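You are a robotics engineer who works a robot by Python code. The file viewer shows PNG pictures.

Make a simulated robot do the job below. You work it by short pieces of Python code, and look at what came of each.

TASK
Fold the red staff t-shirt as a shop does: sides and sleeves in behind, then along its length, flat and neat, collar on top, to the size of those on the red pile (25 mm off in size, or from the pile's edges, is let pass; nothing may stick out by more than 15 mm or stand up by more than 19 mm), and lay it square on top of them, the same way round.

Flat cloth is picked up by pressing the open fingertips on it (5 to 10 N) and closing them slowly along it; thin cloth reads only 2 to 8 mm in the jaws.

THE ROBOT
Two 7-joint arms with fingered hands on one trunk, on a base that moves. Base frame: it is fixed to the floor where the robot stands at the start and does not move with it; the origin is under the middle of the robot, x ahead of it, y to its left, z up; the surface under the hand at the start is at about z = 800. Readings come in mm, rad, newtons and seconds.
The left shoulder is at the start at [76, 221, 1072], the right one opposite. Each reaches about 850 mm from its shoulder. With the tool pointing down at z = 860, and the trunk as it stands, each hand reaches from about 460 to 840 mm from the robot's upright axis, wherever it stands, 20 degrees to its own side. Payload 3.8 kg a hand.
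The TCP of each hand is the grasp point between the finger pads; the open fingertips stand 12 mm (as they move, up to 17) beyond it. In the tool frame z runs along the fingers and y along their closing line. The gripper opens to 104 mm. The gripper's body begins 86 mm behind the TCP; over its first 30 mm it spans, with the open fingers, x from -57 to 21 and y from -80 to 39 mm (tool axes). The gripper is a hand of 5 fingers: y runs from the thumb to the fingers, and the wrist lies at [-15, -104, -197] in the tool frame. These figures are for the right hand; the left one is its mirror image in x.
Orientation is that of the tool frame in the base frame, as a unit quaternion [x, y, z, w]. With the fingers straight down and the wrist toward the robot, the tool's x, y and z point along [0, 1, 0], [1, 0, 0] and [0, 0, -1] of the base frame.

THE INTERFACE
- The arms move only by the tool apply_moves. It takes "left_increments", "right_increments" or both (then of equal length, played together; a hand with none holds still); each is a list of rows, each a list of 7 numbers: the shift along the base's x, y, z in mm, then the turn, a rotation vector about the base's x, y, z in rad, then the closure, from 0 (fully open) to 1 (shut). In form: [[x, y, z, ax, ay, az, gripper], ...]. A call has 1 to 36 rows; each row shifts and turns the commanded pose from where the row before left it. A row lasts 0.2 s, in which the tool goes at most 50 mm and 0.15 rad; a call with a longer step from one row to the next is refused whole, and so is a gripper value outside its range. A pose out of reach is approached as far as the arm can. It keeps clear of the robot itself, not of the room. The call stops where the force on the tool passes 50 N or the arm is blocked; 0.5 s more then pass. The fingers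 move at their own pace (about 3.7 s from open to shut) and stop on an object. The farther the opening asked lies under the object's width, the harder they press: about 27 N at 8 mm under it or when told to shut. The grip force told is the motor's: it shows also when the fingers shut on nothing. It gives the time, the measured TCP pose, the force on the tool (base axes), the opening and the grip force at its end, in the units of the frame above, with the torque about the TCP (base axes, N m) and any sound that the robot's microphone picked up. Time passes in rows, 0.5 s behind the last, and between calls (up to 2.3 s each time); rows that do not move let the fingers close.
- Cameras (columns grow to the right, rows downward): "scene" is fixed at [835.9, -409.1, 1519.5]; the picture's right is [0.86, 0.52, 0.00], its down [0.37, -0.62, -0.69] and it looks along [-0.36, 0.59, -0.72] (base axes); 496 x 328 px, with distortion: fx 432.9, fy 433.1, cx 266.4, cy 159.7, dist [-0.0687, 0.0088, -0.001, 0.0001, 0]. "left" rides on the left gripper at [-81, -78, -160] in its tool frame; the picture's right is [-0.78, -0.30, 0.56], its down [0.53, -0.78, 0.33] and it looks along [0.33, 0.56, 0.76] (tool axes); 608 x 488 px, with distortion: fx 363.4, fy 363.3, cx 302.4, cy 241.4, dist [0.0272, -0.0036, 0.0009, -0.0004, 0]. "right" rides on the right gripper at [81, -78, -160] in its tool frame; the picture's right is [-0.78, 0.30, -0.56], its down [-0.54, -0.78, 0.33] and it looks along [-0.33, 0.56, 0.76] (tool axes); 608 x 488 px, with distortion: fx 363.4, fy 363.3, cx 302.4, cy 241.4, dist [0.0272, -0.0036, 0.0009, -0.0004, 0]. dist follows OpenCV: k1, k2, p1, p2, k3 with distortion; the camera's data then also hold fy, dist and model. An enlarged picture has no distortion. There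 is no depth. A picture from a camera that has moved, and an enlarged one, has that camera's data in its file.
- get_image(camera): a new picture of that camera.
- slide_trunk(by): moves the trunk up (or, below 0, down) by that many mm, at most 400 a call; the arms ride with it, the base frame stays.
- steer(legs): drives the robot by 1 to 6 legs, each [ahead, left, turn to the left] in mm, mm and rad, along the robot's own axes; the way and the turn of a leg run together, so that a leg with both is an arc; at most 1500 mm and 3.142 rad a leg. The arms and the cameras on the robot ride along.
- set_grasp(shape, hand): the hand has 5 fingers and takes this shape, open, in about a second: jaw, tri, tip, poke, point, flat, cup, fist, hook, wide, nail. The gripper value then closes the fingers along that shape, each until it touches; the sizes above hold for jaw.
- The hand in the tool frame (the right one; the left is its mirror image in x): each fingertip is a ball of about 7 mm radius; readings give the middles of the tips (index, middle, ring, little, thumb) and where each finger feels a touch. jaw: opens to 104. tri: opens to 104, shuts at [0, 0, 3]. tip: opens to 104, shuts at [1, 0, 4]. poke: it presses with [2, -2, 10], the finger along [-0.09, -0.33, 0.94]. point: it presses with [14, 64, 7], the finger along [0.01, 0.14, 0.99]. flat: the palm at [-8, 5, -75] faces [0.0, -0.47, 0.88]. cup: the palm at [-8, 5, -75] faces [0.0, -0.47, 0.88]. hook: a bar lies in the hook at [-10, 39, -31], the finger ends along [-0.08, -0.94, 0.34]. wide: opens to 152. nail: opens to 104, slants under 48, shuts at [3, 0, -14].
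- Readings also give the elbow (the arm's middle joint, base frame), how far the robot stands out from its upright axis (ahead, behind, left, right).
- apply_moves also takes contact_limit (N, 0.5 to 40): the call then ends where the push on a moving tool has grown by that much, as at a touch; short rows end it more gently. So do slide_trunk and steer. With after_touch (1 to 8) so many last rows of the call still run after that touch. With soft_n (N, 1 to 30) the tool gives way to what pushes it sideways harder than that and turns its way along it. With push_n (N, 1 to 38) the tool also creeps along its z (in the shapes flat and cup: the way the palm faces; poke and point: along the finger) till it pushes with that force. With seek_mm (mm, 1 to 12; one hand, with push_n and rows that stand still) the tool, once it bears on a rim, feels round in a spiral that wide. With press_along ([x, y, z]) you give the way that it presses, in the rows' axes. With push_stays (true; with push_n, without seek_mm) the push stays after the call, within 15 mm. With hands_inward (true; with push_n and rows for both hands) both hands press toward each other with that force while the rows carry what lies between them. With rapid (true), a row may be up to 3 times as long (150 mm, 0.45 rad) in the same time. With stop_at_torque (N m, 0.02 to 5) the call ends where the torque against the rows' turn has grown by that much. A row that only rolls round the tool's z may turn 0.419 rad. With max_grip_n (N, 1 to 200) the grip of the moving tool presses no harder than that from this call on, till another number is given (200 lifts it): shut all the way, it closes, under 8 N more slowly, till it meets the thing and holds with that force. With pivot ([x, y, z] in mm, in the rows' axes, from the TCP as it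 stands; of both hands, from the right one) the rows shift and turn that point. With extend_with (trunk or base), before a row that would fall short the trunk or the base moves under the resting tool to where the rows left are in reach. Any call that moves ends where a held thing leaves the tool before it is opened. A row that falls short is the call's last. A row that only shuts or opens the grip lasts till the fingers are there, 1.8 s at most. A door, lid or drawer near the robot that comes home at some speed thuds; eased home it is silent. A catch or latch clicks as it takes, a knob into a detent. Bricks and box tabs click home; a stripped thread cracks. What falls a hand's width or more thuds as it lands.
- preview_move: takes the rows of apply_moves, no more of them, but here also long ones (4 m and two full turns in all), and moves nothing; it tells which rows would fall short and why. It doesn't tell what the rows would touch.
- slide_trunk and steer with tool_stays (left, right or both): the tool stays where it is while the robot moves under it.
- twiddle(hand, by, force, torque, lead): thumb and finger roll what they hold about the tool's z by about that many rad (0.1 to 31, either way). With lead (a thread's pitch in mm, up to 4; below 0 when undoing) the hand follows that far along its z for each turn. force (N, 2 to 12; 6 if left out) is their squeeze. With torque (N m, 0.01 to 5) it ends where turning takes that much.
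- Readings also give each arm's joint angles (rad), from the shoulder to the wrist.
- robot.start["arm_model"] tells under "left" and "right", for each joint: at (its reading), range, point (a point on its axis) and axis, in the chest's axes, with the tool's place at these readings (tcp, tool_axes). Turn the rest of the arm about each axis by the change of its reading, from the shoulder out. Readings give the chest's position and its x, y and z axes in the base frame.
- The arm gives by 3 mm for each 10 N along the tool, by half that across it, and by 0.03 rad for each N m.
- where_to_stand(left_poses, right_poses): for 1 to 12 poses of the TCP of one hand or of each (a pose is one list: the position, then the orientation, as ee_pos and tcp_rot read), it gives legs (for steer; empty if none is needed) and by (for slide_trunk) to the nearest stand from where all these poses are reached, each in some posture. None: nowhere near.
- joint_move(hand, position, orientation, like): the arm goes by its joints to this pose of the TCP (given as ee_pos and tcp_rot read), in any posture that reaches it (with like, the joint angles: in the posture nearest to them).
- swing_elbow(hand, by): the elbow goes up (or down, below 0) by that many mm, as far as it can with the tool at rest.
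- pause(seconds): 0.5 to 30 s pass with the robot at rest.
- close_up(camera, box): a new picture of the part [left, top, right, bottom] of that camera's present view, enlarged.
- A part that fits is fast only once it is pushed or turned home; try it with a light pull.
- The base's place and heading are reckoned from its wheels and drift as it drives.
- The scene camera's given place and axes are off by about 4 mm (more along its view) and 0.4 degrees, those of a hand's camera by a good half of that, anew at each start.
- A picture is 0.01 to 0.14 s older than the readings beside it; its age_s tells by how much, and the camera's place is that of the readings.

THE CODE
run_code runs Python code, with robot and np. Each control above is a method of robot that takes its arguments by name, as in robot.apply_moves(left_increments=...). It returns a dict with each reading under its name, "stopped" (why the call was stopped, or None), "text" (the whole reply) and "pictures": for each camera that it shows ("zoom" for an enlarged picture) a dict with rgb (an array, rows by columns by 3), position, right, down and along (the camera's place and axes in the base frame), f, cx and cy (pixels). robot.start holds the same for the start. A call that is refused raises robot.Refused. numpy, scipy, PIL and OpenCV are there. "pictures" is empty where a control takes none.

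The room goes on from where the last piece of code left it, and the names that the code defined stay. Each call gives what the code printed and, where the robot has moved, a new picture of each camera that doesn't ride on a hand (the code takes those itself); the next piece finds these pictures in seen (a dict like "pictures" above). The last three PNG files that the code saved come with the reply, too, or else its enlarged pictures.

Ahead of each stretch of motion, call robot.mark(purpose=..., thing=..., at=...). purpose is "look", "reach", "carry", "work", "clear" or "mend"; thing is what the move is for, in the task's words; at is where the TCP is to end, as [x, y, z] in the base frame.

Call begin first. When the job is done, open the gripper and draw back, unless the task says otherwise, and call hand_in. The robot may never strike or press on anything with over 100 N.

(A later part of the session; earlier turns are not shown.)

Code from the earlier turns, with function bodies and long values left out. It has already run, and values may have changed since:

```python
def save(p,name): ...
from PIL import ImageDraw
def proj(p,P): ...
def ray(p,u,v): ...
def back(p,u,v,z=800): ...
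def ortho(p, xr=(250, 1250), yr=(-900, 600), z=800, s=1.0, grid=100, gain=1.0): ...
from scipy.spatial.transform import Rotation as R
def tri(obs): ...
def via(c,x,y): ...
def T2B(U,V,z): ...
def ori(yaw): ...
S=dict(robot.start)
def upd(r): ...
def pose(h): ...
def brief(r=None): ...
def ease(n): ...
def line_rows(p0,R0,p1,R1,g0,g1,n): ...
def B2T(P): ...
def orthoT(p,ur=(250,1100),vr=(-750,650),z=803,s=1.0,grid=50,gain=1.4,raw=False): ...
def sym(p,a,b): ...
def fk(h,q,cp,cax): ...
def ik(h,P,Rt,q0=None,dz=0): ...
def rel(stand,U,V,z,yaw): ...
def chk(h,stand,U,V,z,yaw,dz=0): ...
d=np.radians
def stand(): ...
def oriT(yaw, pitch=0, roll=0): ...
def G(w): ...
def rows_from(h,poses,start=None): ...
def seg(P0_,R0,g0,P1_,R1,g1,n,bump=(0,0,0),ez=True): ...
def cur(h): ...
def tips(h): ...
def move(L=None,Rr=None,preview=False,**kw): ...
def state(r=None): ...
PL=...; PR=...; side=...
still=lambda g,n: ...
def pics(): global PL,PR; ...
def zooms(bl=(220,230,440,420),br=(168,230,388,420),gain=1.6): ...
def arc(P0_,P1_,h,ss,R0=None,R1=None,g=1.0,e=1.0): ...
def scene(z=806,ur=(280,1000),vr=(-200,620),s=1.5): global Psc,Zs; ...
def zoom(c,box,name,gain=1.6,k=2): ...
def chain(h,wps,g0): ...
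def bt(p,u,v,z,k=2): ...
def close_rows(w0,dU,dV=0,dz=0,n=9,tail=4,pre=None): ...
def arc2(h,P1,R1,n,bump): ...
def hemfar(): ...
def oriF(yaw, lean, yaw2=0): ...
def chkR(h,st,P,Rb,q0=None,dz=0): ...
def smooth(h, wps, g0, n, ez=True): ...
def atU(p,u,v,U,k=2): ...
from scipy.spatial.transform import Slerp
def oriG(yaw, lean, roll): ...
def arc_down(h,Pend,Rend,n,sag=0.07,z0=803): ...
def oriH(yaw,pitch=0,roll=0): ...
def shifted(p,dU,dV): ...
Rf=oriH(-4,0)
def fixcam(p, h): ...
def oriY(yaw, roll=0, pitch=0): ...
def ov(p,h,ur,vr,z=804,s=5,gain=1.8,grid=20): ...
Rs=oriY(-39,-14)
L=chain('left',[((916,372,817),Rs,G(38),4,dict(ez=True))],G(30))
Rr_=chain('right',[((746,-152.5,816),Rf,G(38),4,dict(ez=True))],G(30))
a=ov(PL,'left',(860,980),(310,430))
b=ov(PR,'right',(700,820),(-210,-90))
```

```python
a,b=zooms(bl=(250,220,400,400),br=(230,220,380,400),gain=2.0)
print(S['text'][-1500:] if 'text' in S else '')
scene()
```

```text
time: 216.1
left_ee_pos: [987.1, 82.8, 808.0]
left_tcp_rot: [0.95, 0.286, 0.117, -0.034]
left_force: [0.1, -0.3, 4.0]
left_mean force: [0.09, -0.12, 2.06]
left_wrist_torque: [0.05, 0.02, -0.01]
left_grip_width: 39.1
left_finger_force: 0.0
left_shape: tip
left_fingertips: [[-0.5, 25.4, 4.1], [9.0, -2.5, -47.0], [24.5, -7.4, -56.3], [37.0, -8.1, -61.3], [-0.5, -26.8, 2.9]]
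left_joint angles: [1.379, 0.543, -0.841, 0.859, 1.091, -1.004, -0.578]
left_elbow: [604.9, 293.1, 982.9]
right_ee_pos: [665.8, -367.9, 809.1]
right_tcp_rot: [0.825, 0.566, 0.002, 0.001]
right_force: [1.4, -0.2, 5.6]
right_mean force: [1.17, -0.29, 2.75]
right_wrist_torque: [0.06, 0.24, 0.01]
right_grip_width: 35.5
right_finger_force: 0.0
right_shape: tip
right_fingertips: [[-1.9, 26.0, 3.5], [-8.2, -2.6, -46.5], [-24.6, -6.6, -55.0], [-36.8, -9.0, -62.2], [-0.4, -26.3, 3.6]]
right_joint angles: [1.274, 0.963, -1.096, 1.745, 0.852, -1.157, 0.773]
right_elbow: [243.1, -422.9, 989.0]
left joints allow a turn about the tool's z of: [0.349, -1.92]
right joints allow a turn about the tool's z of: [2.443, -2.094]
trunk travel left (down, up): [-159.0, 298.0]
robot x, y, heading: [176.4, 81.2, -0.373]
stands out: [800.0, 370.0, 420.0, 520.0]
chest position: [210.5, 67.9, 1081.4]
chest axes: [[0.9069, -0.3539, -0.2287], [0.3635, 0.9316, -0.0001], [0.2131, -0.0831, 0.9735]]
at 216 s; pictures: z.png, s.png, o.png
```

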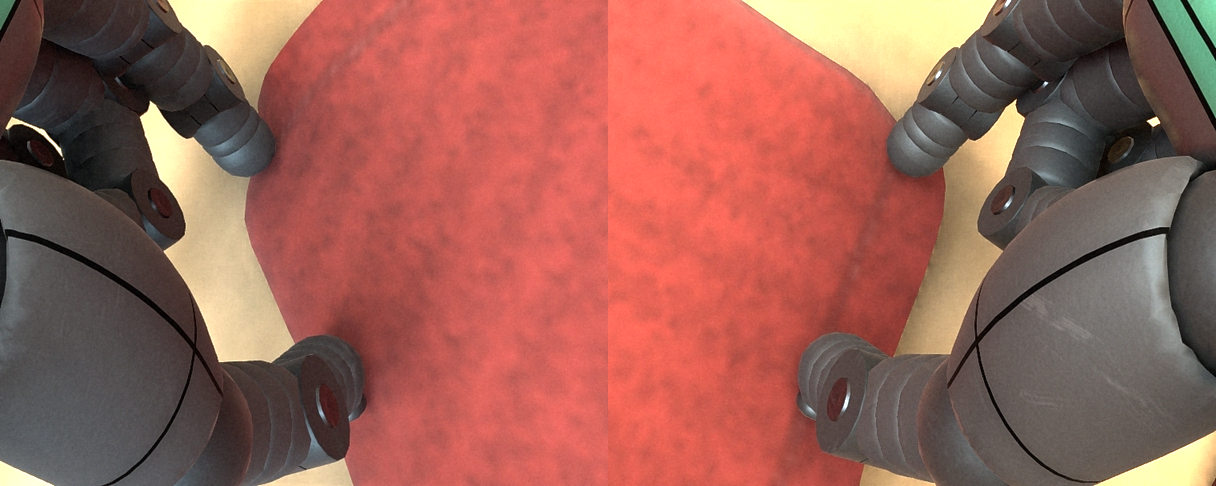

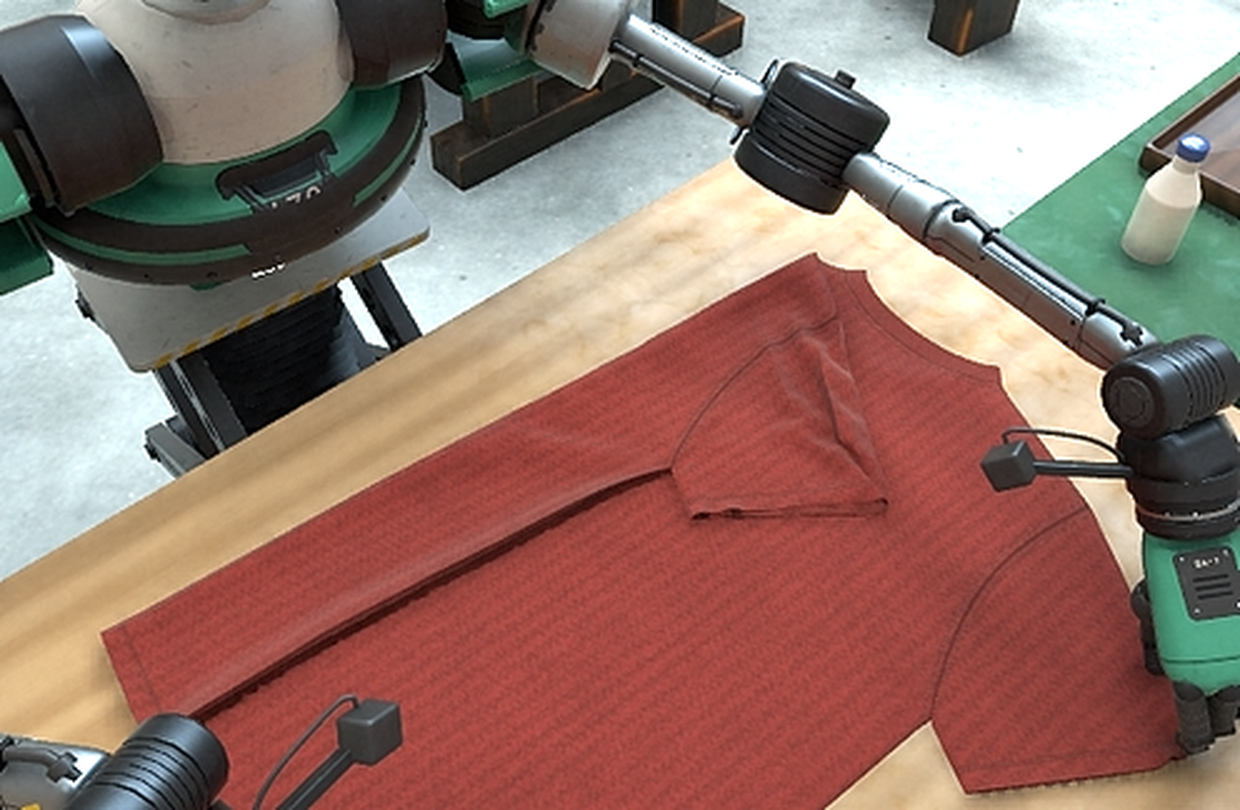

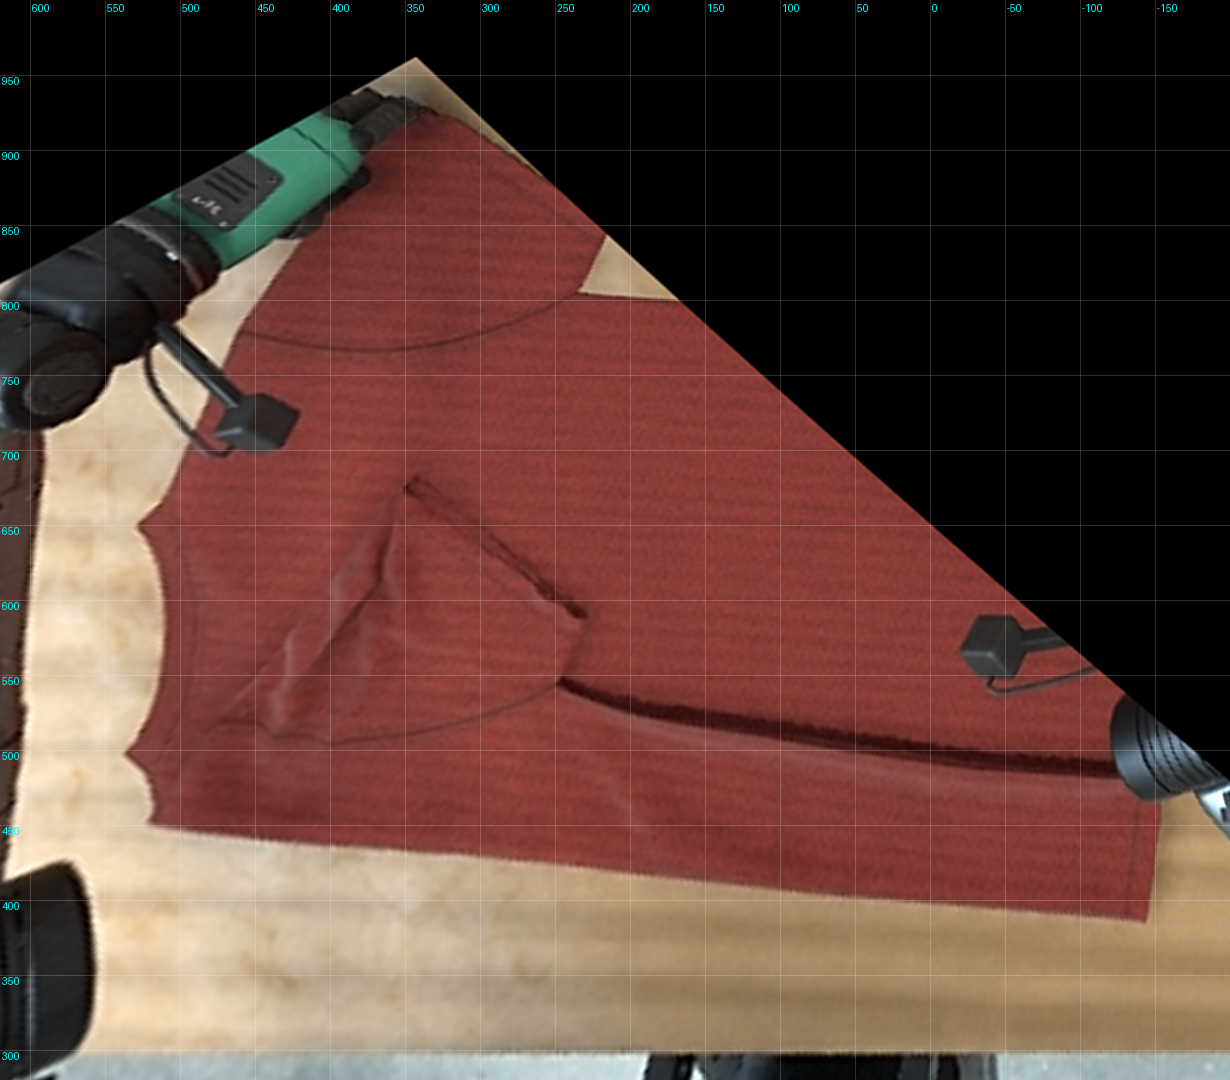

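```python
robot.mark(purpose='work',thing='red staff t-shirt, pinch far sleeve tip and hem corner',at=[float(x) for x in T2B(902,386,811)])
Lr=close_rows(38,-19*np.cos(d(39)),19*np.sin(d(39)),n=10,tail=4)
Rr_=close_rows(38,-19*np.cos(d(4)),19*np.sin(d(4)),n=10,tail=4)
r=upd(robot.apply_moves(left_increments=Lr,right_increments=Rr_,push_n=6,max_grip_n=9)); state(r)
print(tips('left')[[0,4]],tips('right')[[0,4]])
pics(); a,b=zooms(bl=(230,220,410,400),br=(200,220,380,400),gain=1.6)
```

```text
t 219.1 stopped: None
  left [903.5 385.2 807.4] ypr [-39.   -0.5  14. ] F [0.4, -1.5, 6.6] w 12.8 gf 8.8
  right [ 726.8 -151.3  807.8] ypr [-3.7 -0.4 -0.3] F [2.6, -0.6, 6.1] w 11.5 gf 8.8
  | left_touch: [[-3.4, 9.2, 10.9], -, -, -, -]
[[909.23503316 379.91111668 805.18938539]
 [897.27434606 389.14337576 805.68673454]] [[ 735.48103745 -150.55171505  804.95091564]
 [ 719.37832173 -151.40600617  807.05394512]]
at 219 s; pictures: scene, h.png, z.png
```

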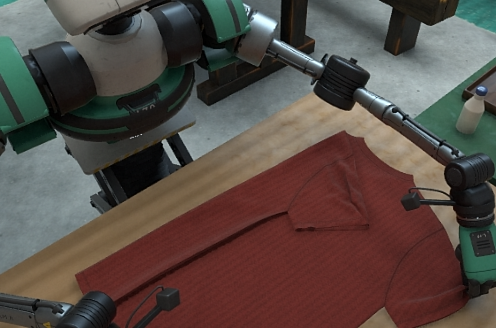

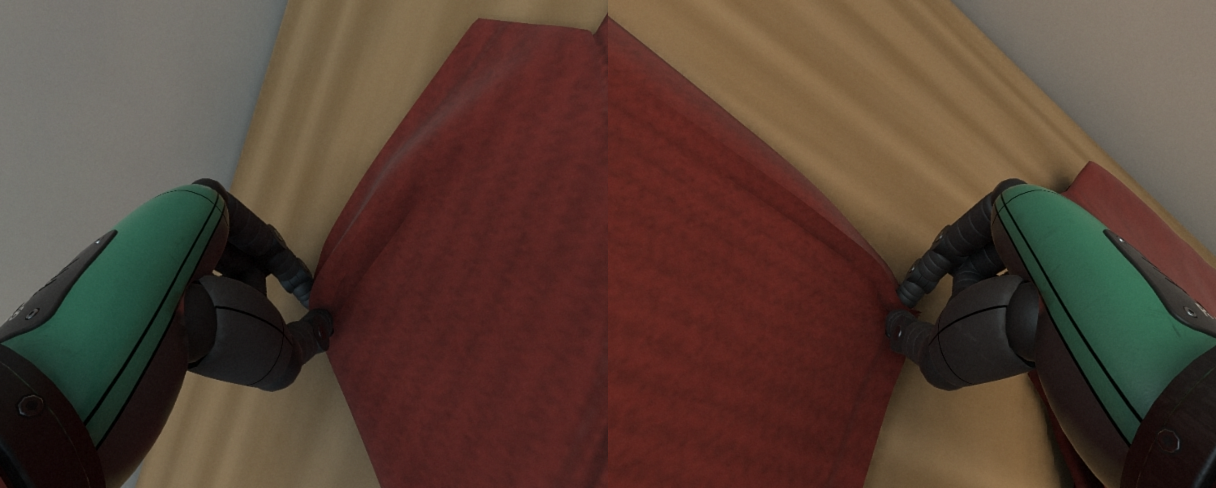

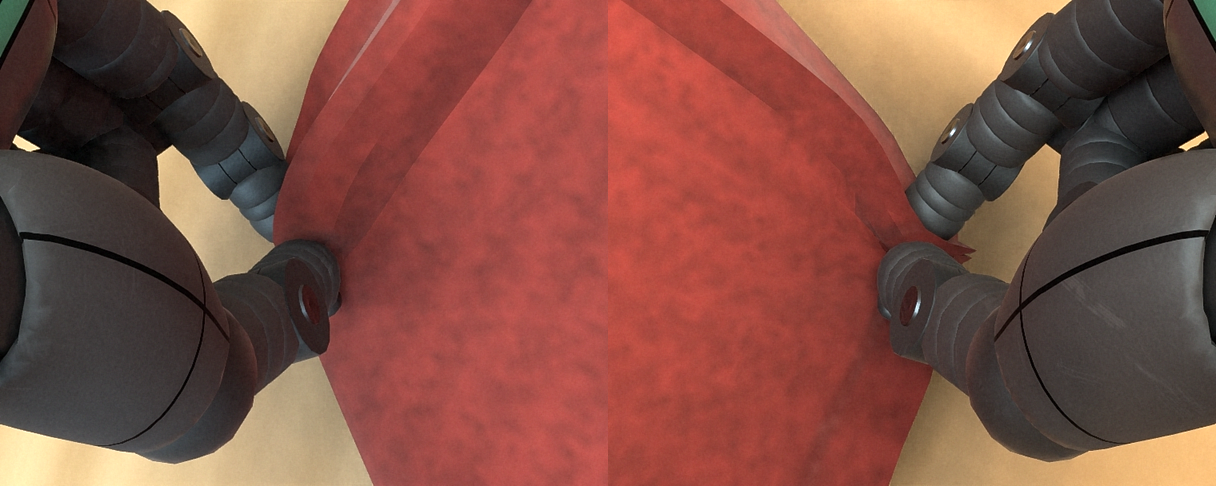

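```python
robot.mark(purpose='work',thing='red staff t-shirt, fold far side and sleeve in',at=[float(x) for x in T2B(903,380,845)])
pl,Rl=cur('left'); pr,Rr0=cur('right')
L=chain('left',[((903,381,842),Rs,1.0,5,dict(ez=True))],1.0)
Rr_=chain('right',[((728,-152,834),Rf,1.0,5,dict(ez=True))],1.0)
r=move(L,Rr_)
pics(); a,b=zooms(bl=(230,220,410,400),br=(200,220,380,400),gain=1.6); scene()
```

```text
t 220.6 stopped: None
  left [902.8 382.6 838.3] ypr [-39.2   0.6  14. ] F [0.1, -0.3, 0.1] w 12.4 gf 9.5
  right [ 727.4 -152.1  830.2] ypr [-4.2  0.5  0.1] F [1.0, 0.0, -0.6] w 10.1 gf 8.6
at 221 s; pictures: scene, z.png, s.png, o.png
```

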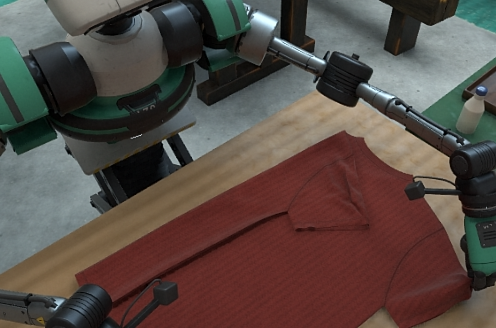

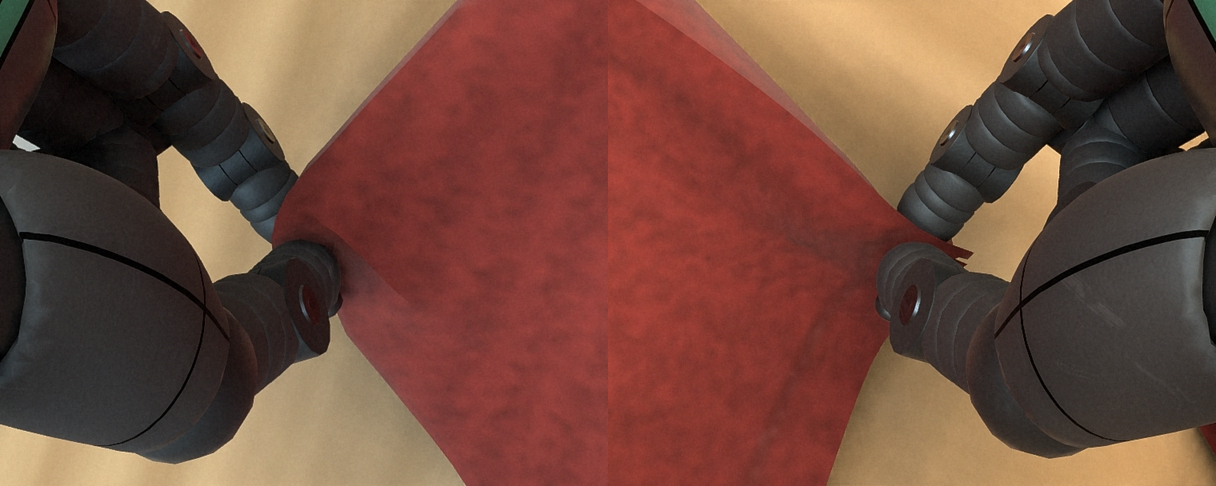

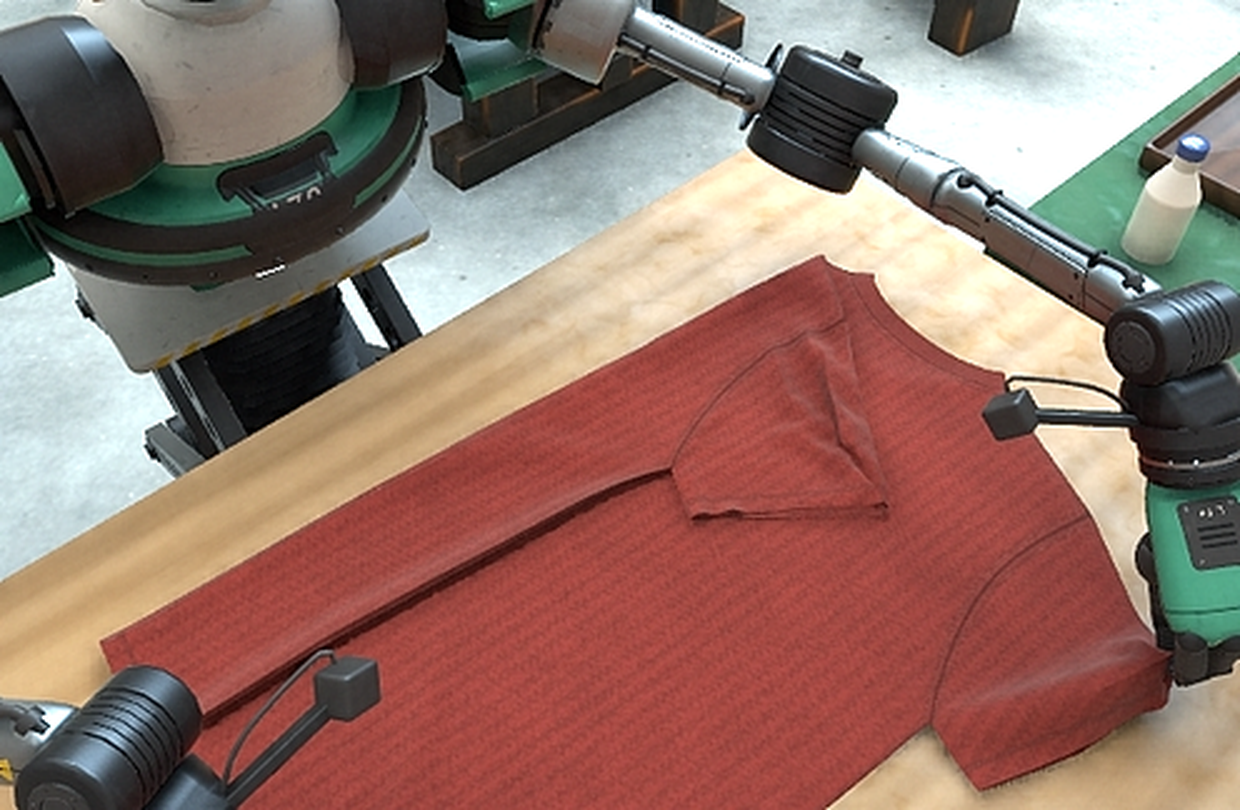

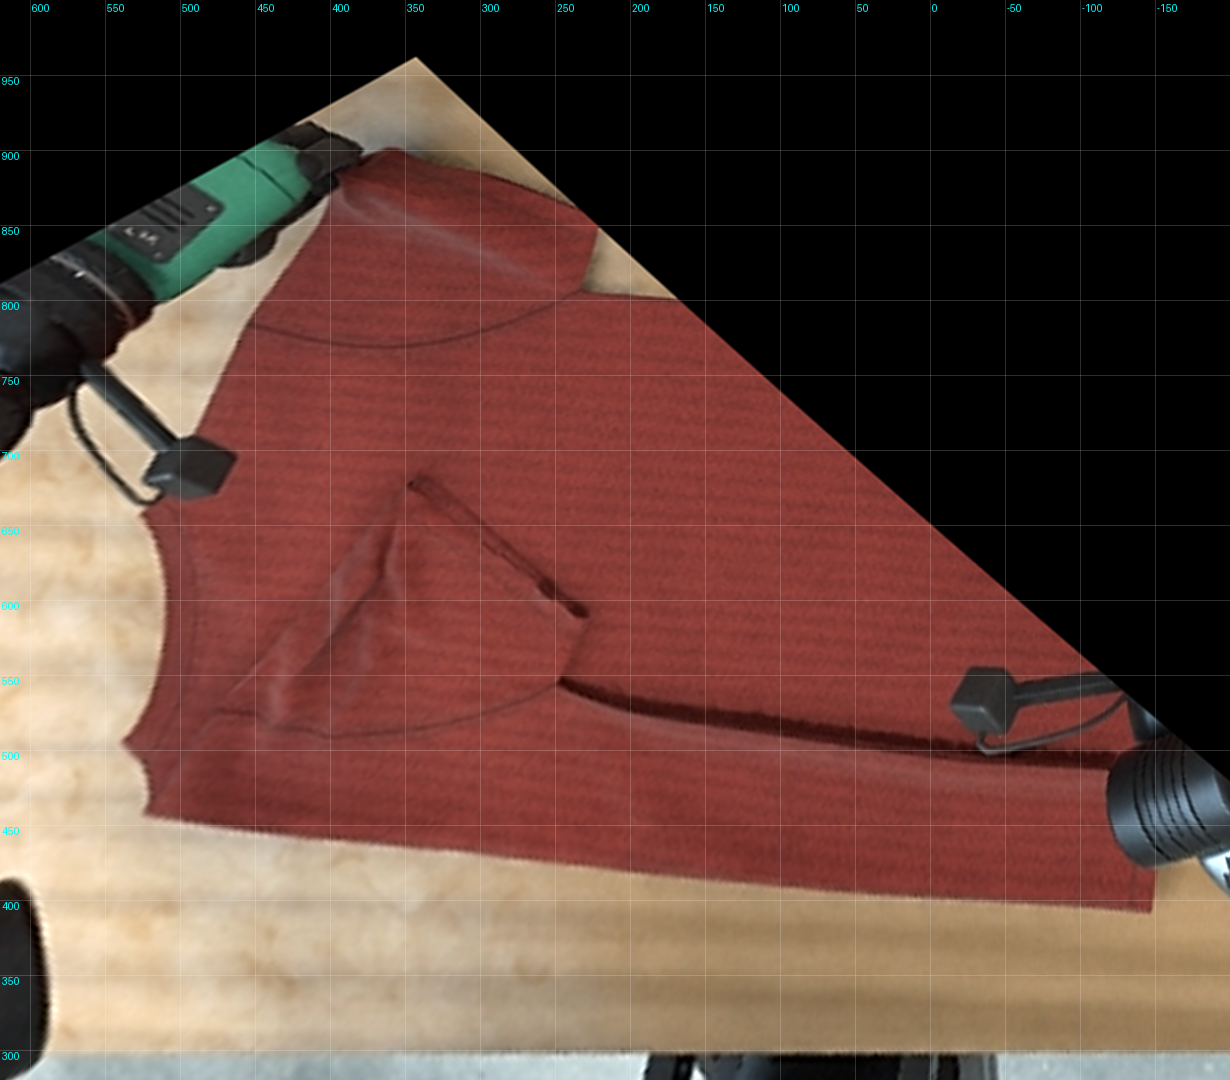

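```python
st0=stand()
RLa=oriG(0,d(8),d(-6)); RRa=oriH(-4,8)
RLe=oriH(27,36); RRe=oriH(-4,36)
for st in [st0,(10,st0[1]+9,st0[2]),(-10,st0[1]+10,st0[2])]:
    print(st)
    ql=np.array(S['left_joint angles']); qr=np.array(S['right_joint angles'])
    for P,Rb in [((722,397,975),RLa),((600,407,925),oriH(15,25)),((540,412,822),RLe)]:
        ql,t=chkR('left',st,P,Rb,ql); print('  ',t)
    for P,Rb in [((679,-148,858),RRa),((625,-143,818),RRe)]:
        qr,t=chkR('right',st,P,Rb,qr); print('  ',t)
```

```text
(np.float64(144.07578569830264), np.float64(130.13968639664373), np.float64(-0.06931271015298668))
   left [722 397 975] err 0.0 q [ 1.17  1.18 -0.59  2.07  0.95 -1.46  0.64] m 0.45(j4) elbow [ 193.  485. 1017.] wrist [ 427.  300. 1156.]
   left [600 407 925] err 53.3 q [ 0.4   1.79 -0.14  2.48  0.82 -1.2   1.44] m 0.03(j4) elbow [  95.  507. 1134.] wrist [ 327.  278. 1092.]
   left [540 412 822] err 52.1 q [-0.43  0.61 -0.29  2.48 -1.13 -1.29  1.43] m 0.03(j4) elbow [-52. 382. 862.] wrist [216. 191. 857.]
   right [ 679 -148  858] err 0.0 q [ 1.22  1.22 -1.04  2.15  0.77 -1.17  0.97] m 0.37(j4) elbow [ 188. -486. 1016.] wrist [ 422. -255. 1039.]
   right [ 625 -143  818] err 0.0 q [ 0.88  1.45 -1.26  2.43 -0.37 -0.99  1.74] m 0.08(j4) elbow [ 121. -508. 1028.] wrist [ 298. -254.  916.]
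(10, np.float64(139.13968639664373), np.float64(-0.06931271015298668))
   left [722 397 975] err 0.0 q [ 1.39  0.76 -0.7   1.47  0.76 -1.41  0.37] m 0.60(j6) elbow [ 291.  409. 1004.] wrist [ 561.  301. 1156.]
   left [600 407 925] err 0.0 q [ 0.91  1.23 -0.65  2.24  0.4  -1.35  1.21] m 0.27(j4) elbow [166. 491. 998.] wrist [ 397.  264. 1060.]
   left [540 412 822] err 0.0 q [ 0.62  1.2  -0.89  2.35 -0.28 -1.55  1.64] m 0.17(j4) elbow [141. 485. 961.] wrist [330. 219. 920.]
   right [ 679 -148  858] err 0.0 q [ 1.37  0.84 -1.07  1.56  0.8  -1.1   0.7 ] m 0.91(j6) elbow [ 276. -422.  995.] wrist [ 556. -255. 1039.]
   right [ 625 -143  818] err 0.0 q [ 0.86  1.08 -0.96  1.98 -0.12 -0.81  1.38] m 0.53(j4) elbow [ 184. -467.  953.] wrist [ 433. -254.  916.]
(-10, np.float64(140.13968639664373), np.float64(-0.06931271015298668))
   left [722 397 975] err 0.0 q [ 1.44  0.71 -0.73  1.37  0.75 -1.37  0.33] m 0.63(j6) elbow [ 303.  397. 1010.] wrist [ 581.  301. 1156.]
   left [600 407 925] err 0.0 q [ 0.92  1.15 -0.64  2.17  0.37 -1.35  1.14] m 0.35(j4) elbow [180. 481. 983.] wrist [ 417.  265. 1060.]
   left [540 412 822] err 0.0 q [ 0.62  1.14 -0.85  2.28 -0.28 -1.51  1.59] m 0.23(j4) elbow [148. 477. 948.] wrist [350. 219. 920.]
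   right [ 679 -148  858] err 0.0 q [ 1.4   0.78 -1.08  1.46  0.81 -1.08  0.66] m 0.93(j6) elbow [ 288. -408.  996.] wrist [ 576. -255. 1039.]
   right [ 625 -143  818] err 0.0 q [ 0.87  1.01 -0.92  1.9  -0.09 -0.78  1.31] m 0.61(j4) elbow [ 194. -456.  942.] wrist [ 453. -253.  916.]
at 221 s; pictures: none, as the robot has not moved
```

```python
def arc_up(h,Pend,Rend,n,sag=0.12,z0=810):
    p,Rr=cur(h); Pend=np.array(Pend,float); sl=Slerp([0,1],R.concatenate([Rr,Rend])); out=[]
    H=Pend[2]-z0; a0=np.arcsin((p[2]-z0)/H/(1-sag*0.4))
    f=lambda a:(np.cos(a)*(1-sag*np.sin(2*a)),np.sin(a)*(1-sag*np.sin(2*a)))
    c0,s0=f(a0)
    for s in ease(n)[1:]:
        c,sn=f(a0+(np.pi/2-a0)*s)
        out.append((np.r_[Pend[:2]+(p[:2]-Pend[:2])*c/c0,p[2]+(Pend[2]-p[2])*(sn-s0)/(1-s0)],sl(s),1.0))
    return out
robot.mark(purpose='work',thing='red staff t-shirt, fold far side and sleeve in',at=[float(x) for x in T2B(724,397,978)])
L=arc_up('left',(724,397,978),RLa,14); Rr_=arc_up('right',(680,-149,860),RRa,14)
print([tuple(np.round(x[0])) for x in L][::2]); print([tuple(np.round(x[0])) for x in Rr_][::2])
pv=move(L,Rr_,preview=True); print(pv)
if pv.startswith('every'):
    r=move(L,Rr_)
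    pics(); scene()
```

```text
[(np.float64(898.0), np.float64(383.0), np.float64(847.0)), (np.float64(883.0), np.float64(384.0), np.float64(871.0)), (np.float64(860.0), np.float64(386.0), np.float64(898.0)), (np.float64(831.0), np.float64(388.0), np.float64(924.0)), (np.float64(799.0), np.float64(391.0), np.float64(947.0)), (np.float64(765.0), np.float64(394.0), np.float64(965.0)), (np.float64(735.0), np.float64(396.0), np.float64(975.0))]
[(np.float64(726.0), np.float64(-152.0), np.float64(832.0)), (np.float64(721.0), np.float64(-152.0), np.float64(837.0)), (np.float64(715.0), np.float64(-151.0), np.float64(842.0)), (np.float64(708.0), np.float64(-151.0), np.float64(848.0)), (np.float64(699.0), np.float64(-150.0), np.float64(853.0)), (np.float64(690.0), np.float64(-150.0), np.float64(857.0)), (np.float64(683.0), np.float64(-149.0), np.float64(859.0))]
every row is in reach
t 223.9 stopped: None
  left [723.7 396.7 976.8] ypr [-3.6 -7.8  6.3] F [0.1, -0.2, 0.2] w 12.4 gf 9.4
  right [ 680.2 -148.3  859.8] ypr [-3.8 -8.  -0.2] F [1.3, 0.5, 0.0] w 10.1 gf 8.9
at 225 s; pictures: scene, h.png, s.png, o.png
```

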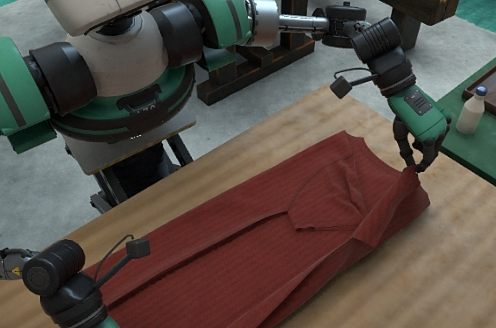

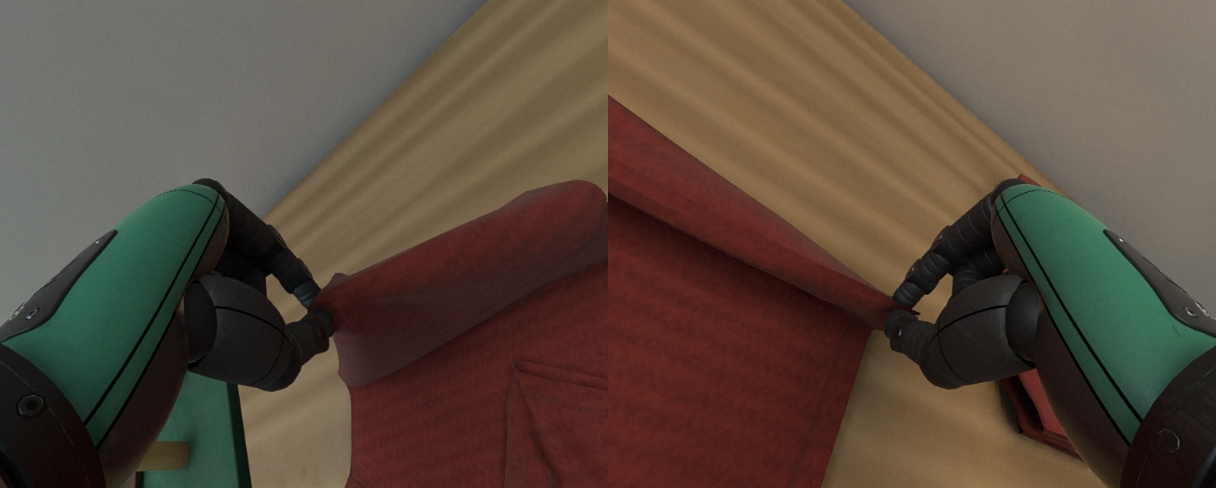

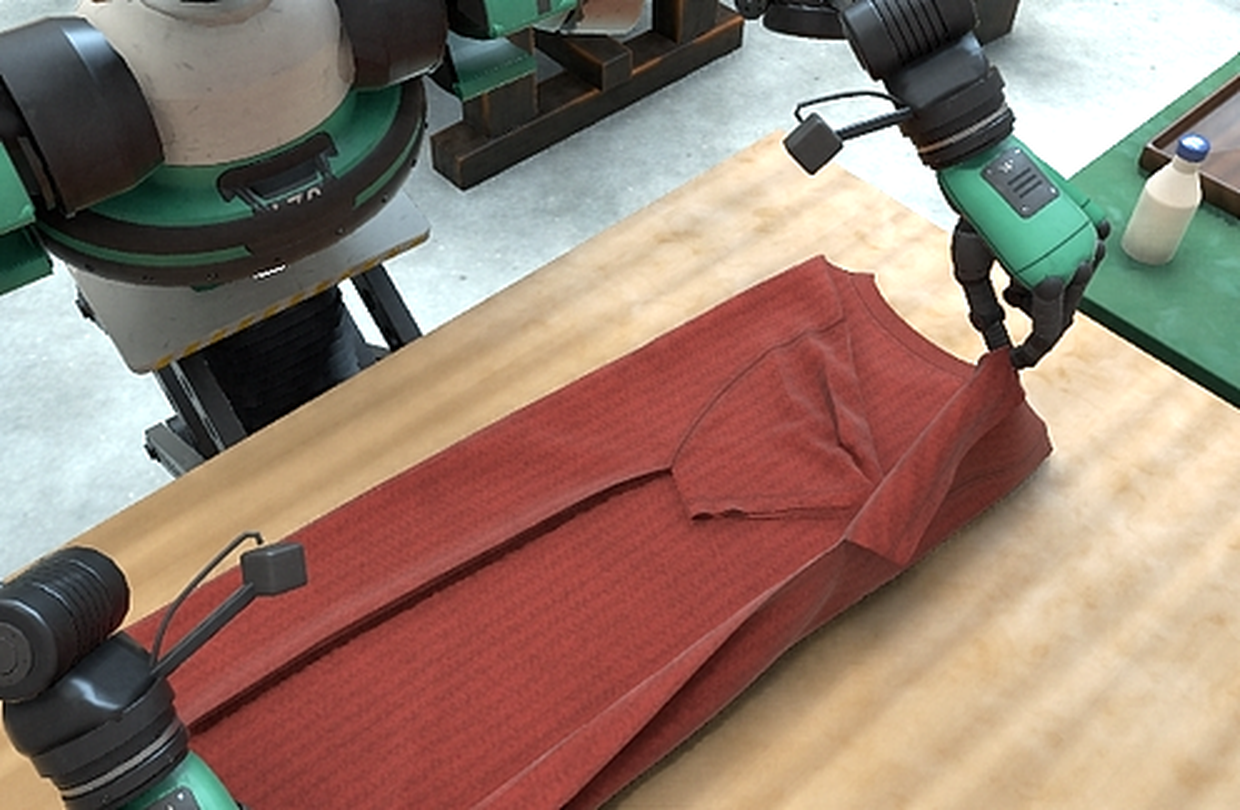

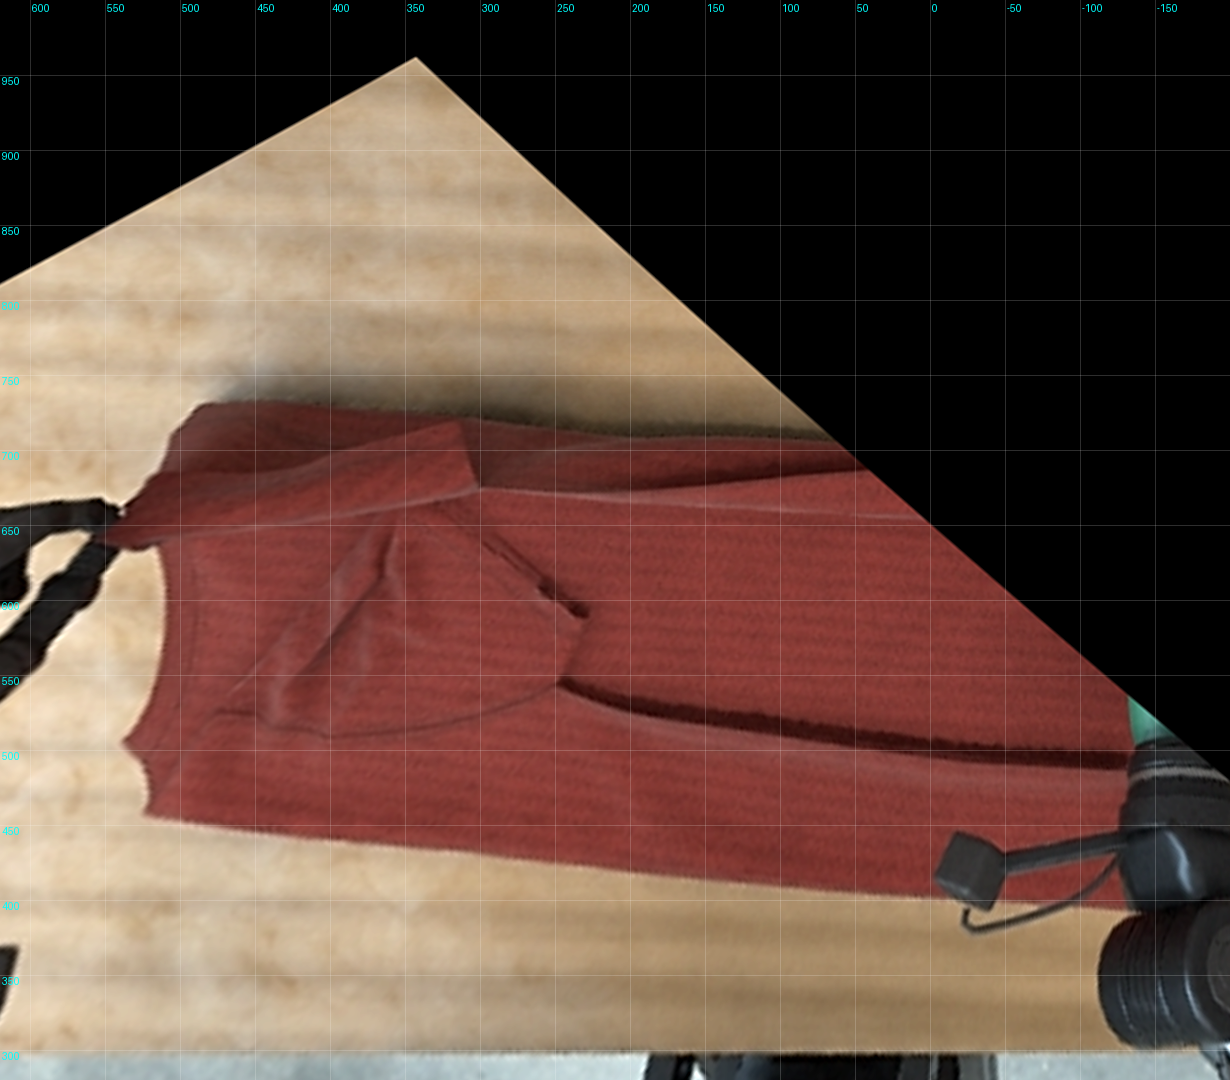

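```python
r=upd(robot.steer(legs=[[-155,0,0]],tool_stays='both')); state(r); print(stand())
if not S['stopped']:
    L=arc_down('left',(545,412,828),RLe,16,sag=0.05,z0=810); Rr_=arc_down('right',(626,-144,824),RRe,16,sag=0.05,z0=810)
    print([tuple(np.round(x[0]).astype(int).tolist()) for x in L][::2]); print([tuple(np.round(x[0]).astype(int).tolist()) for x in Rr_][::2])
    print(move(L,Rr_,preview=True))
pics(); scene()
```

```text
t 230.0 stopped: None
  left [717.7 395.8 977.7] ypr [-3.6 -8.   6.2] F [-0.3, -0.4, 0.5] w 12.4 gf 9.2
  right [ 673.4 -150.   859.8] ypr [-4.1 -8.4 -0.1] F [0.9, 0.3, -0.4] w 7.0 gf 9.7
(np.float64(-16.863269205374074), np.float64(139.75220982763418), np.float64(-0.07331271015298668))
[(708, 397, 977), (681, 399, 971), (649, 402, 959), (617, 405, 940), (588, 408, 916), (566, 410, 888), (553, 411, 860), (546, 412, 837)]
[(671, -150, 860), (663, -149, 858), (654, -148, 855), (646, -146, 851), (638, -146, 845), (632, -145, 838), (628, -144, 832), (626, -144, 826)]
every row is in reach
at 231 s; pictures: scene, h.png, s.png, o.png
```

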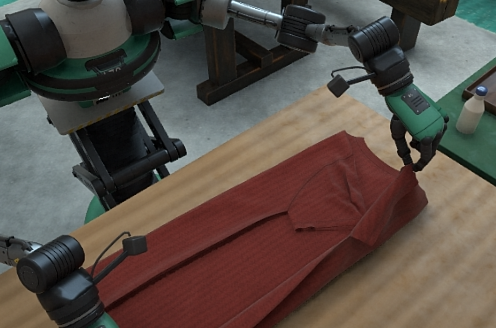

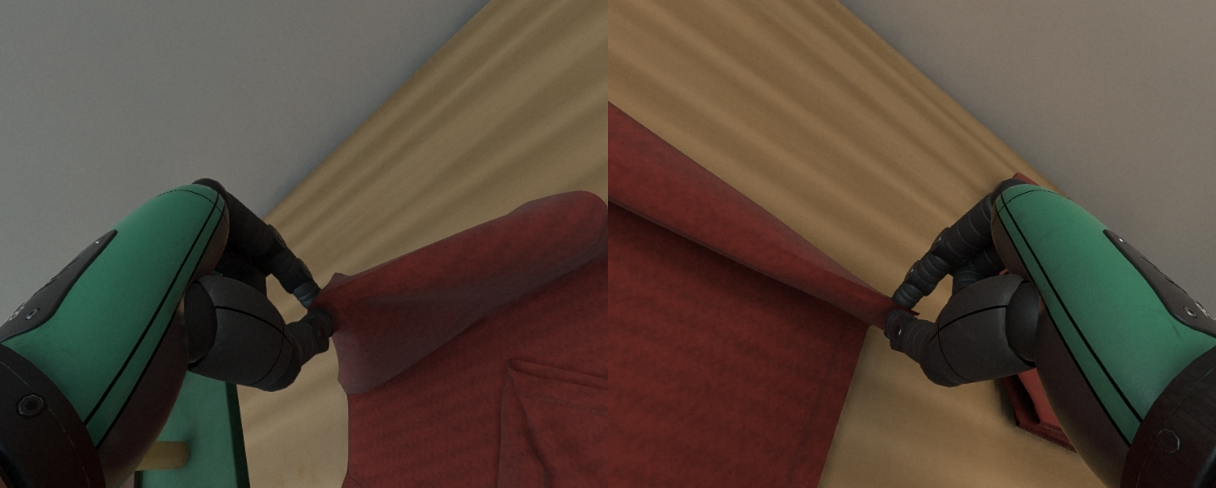

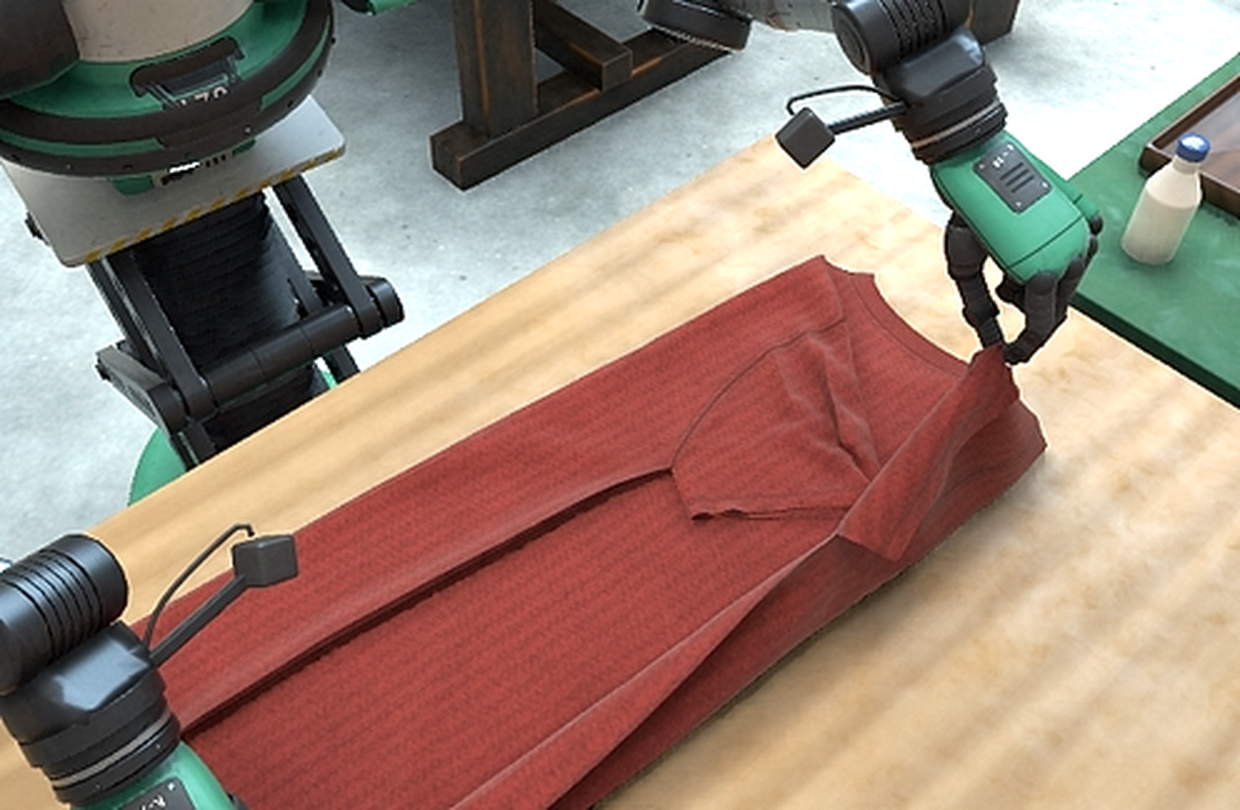

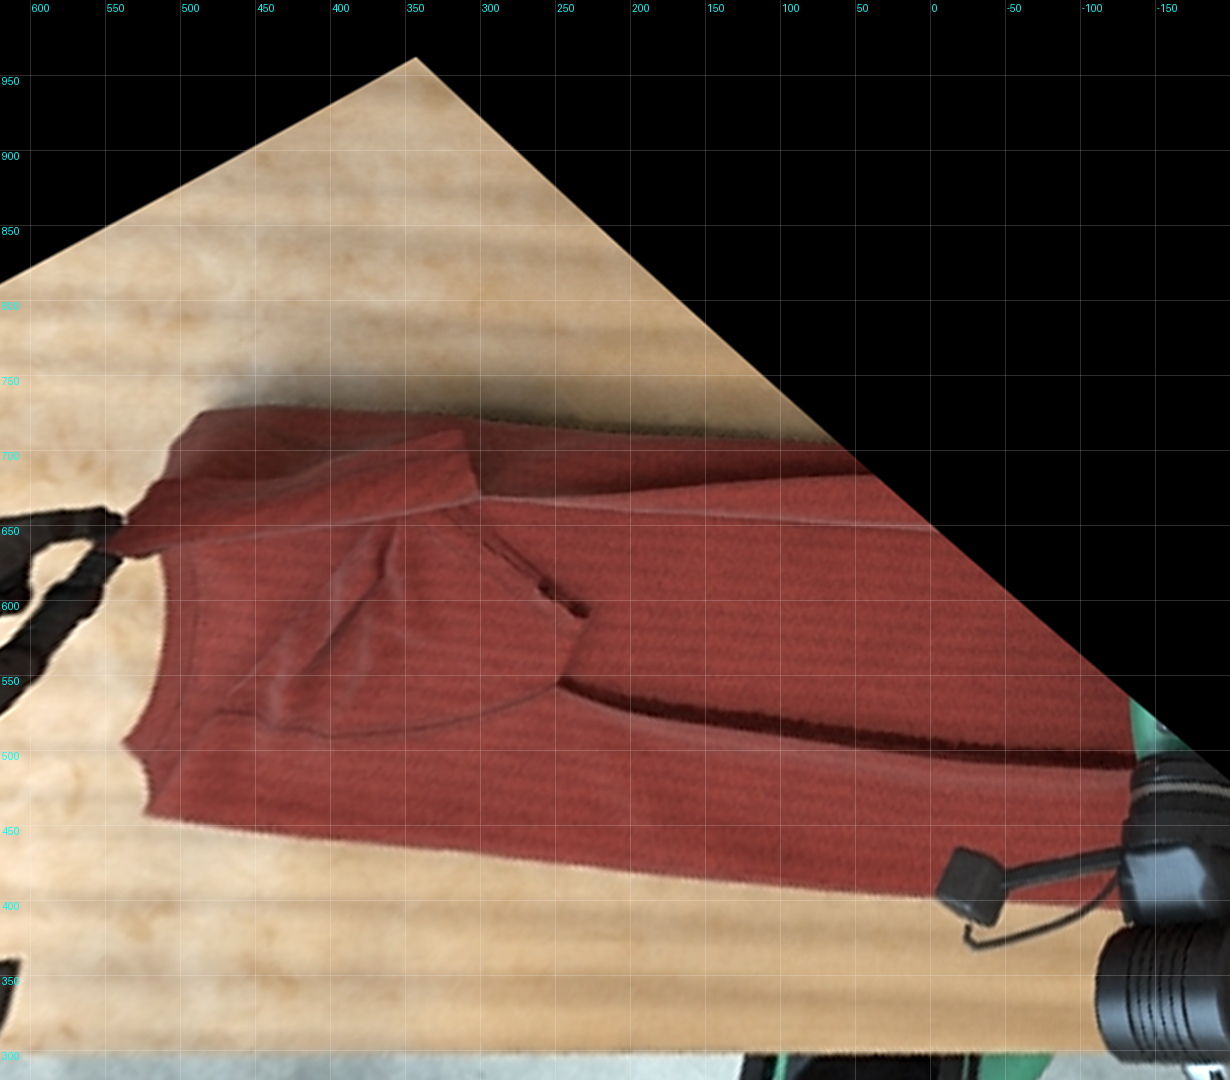

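```python
robot.mark(purpose='work',thing='red staff t-shirt, fold far side and sleeve in',at=[float(x) for x in T2B(545,412,828)])
r=move(L,Rr_)
pics(); scene()
```

```text
t 234.4 stopped: None
  left [544.8 411.8 828.3] ypr [ 26.7 -35.9   0.1] F [0.4, -0.4, 0.7] w 12.4 gf 9.1
  right [ 626.2 -143.5  824. ] ypr [ -3.8 -36.1  -0.1] F [1.1, 1.3, -0.4] w 7.0 gf 9.1
at 235 s; pictures: scene, h.png, s.png, o.png
```

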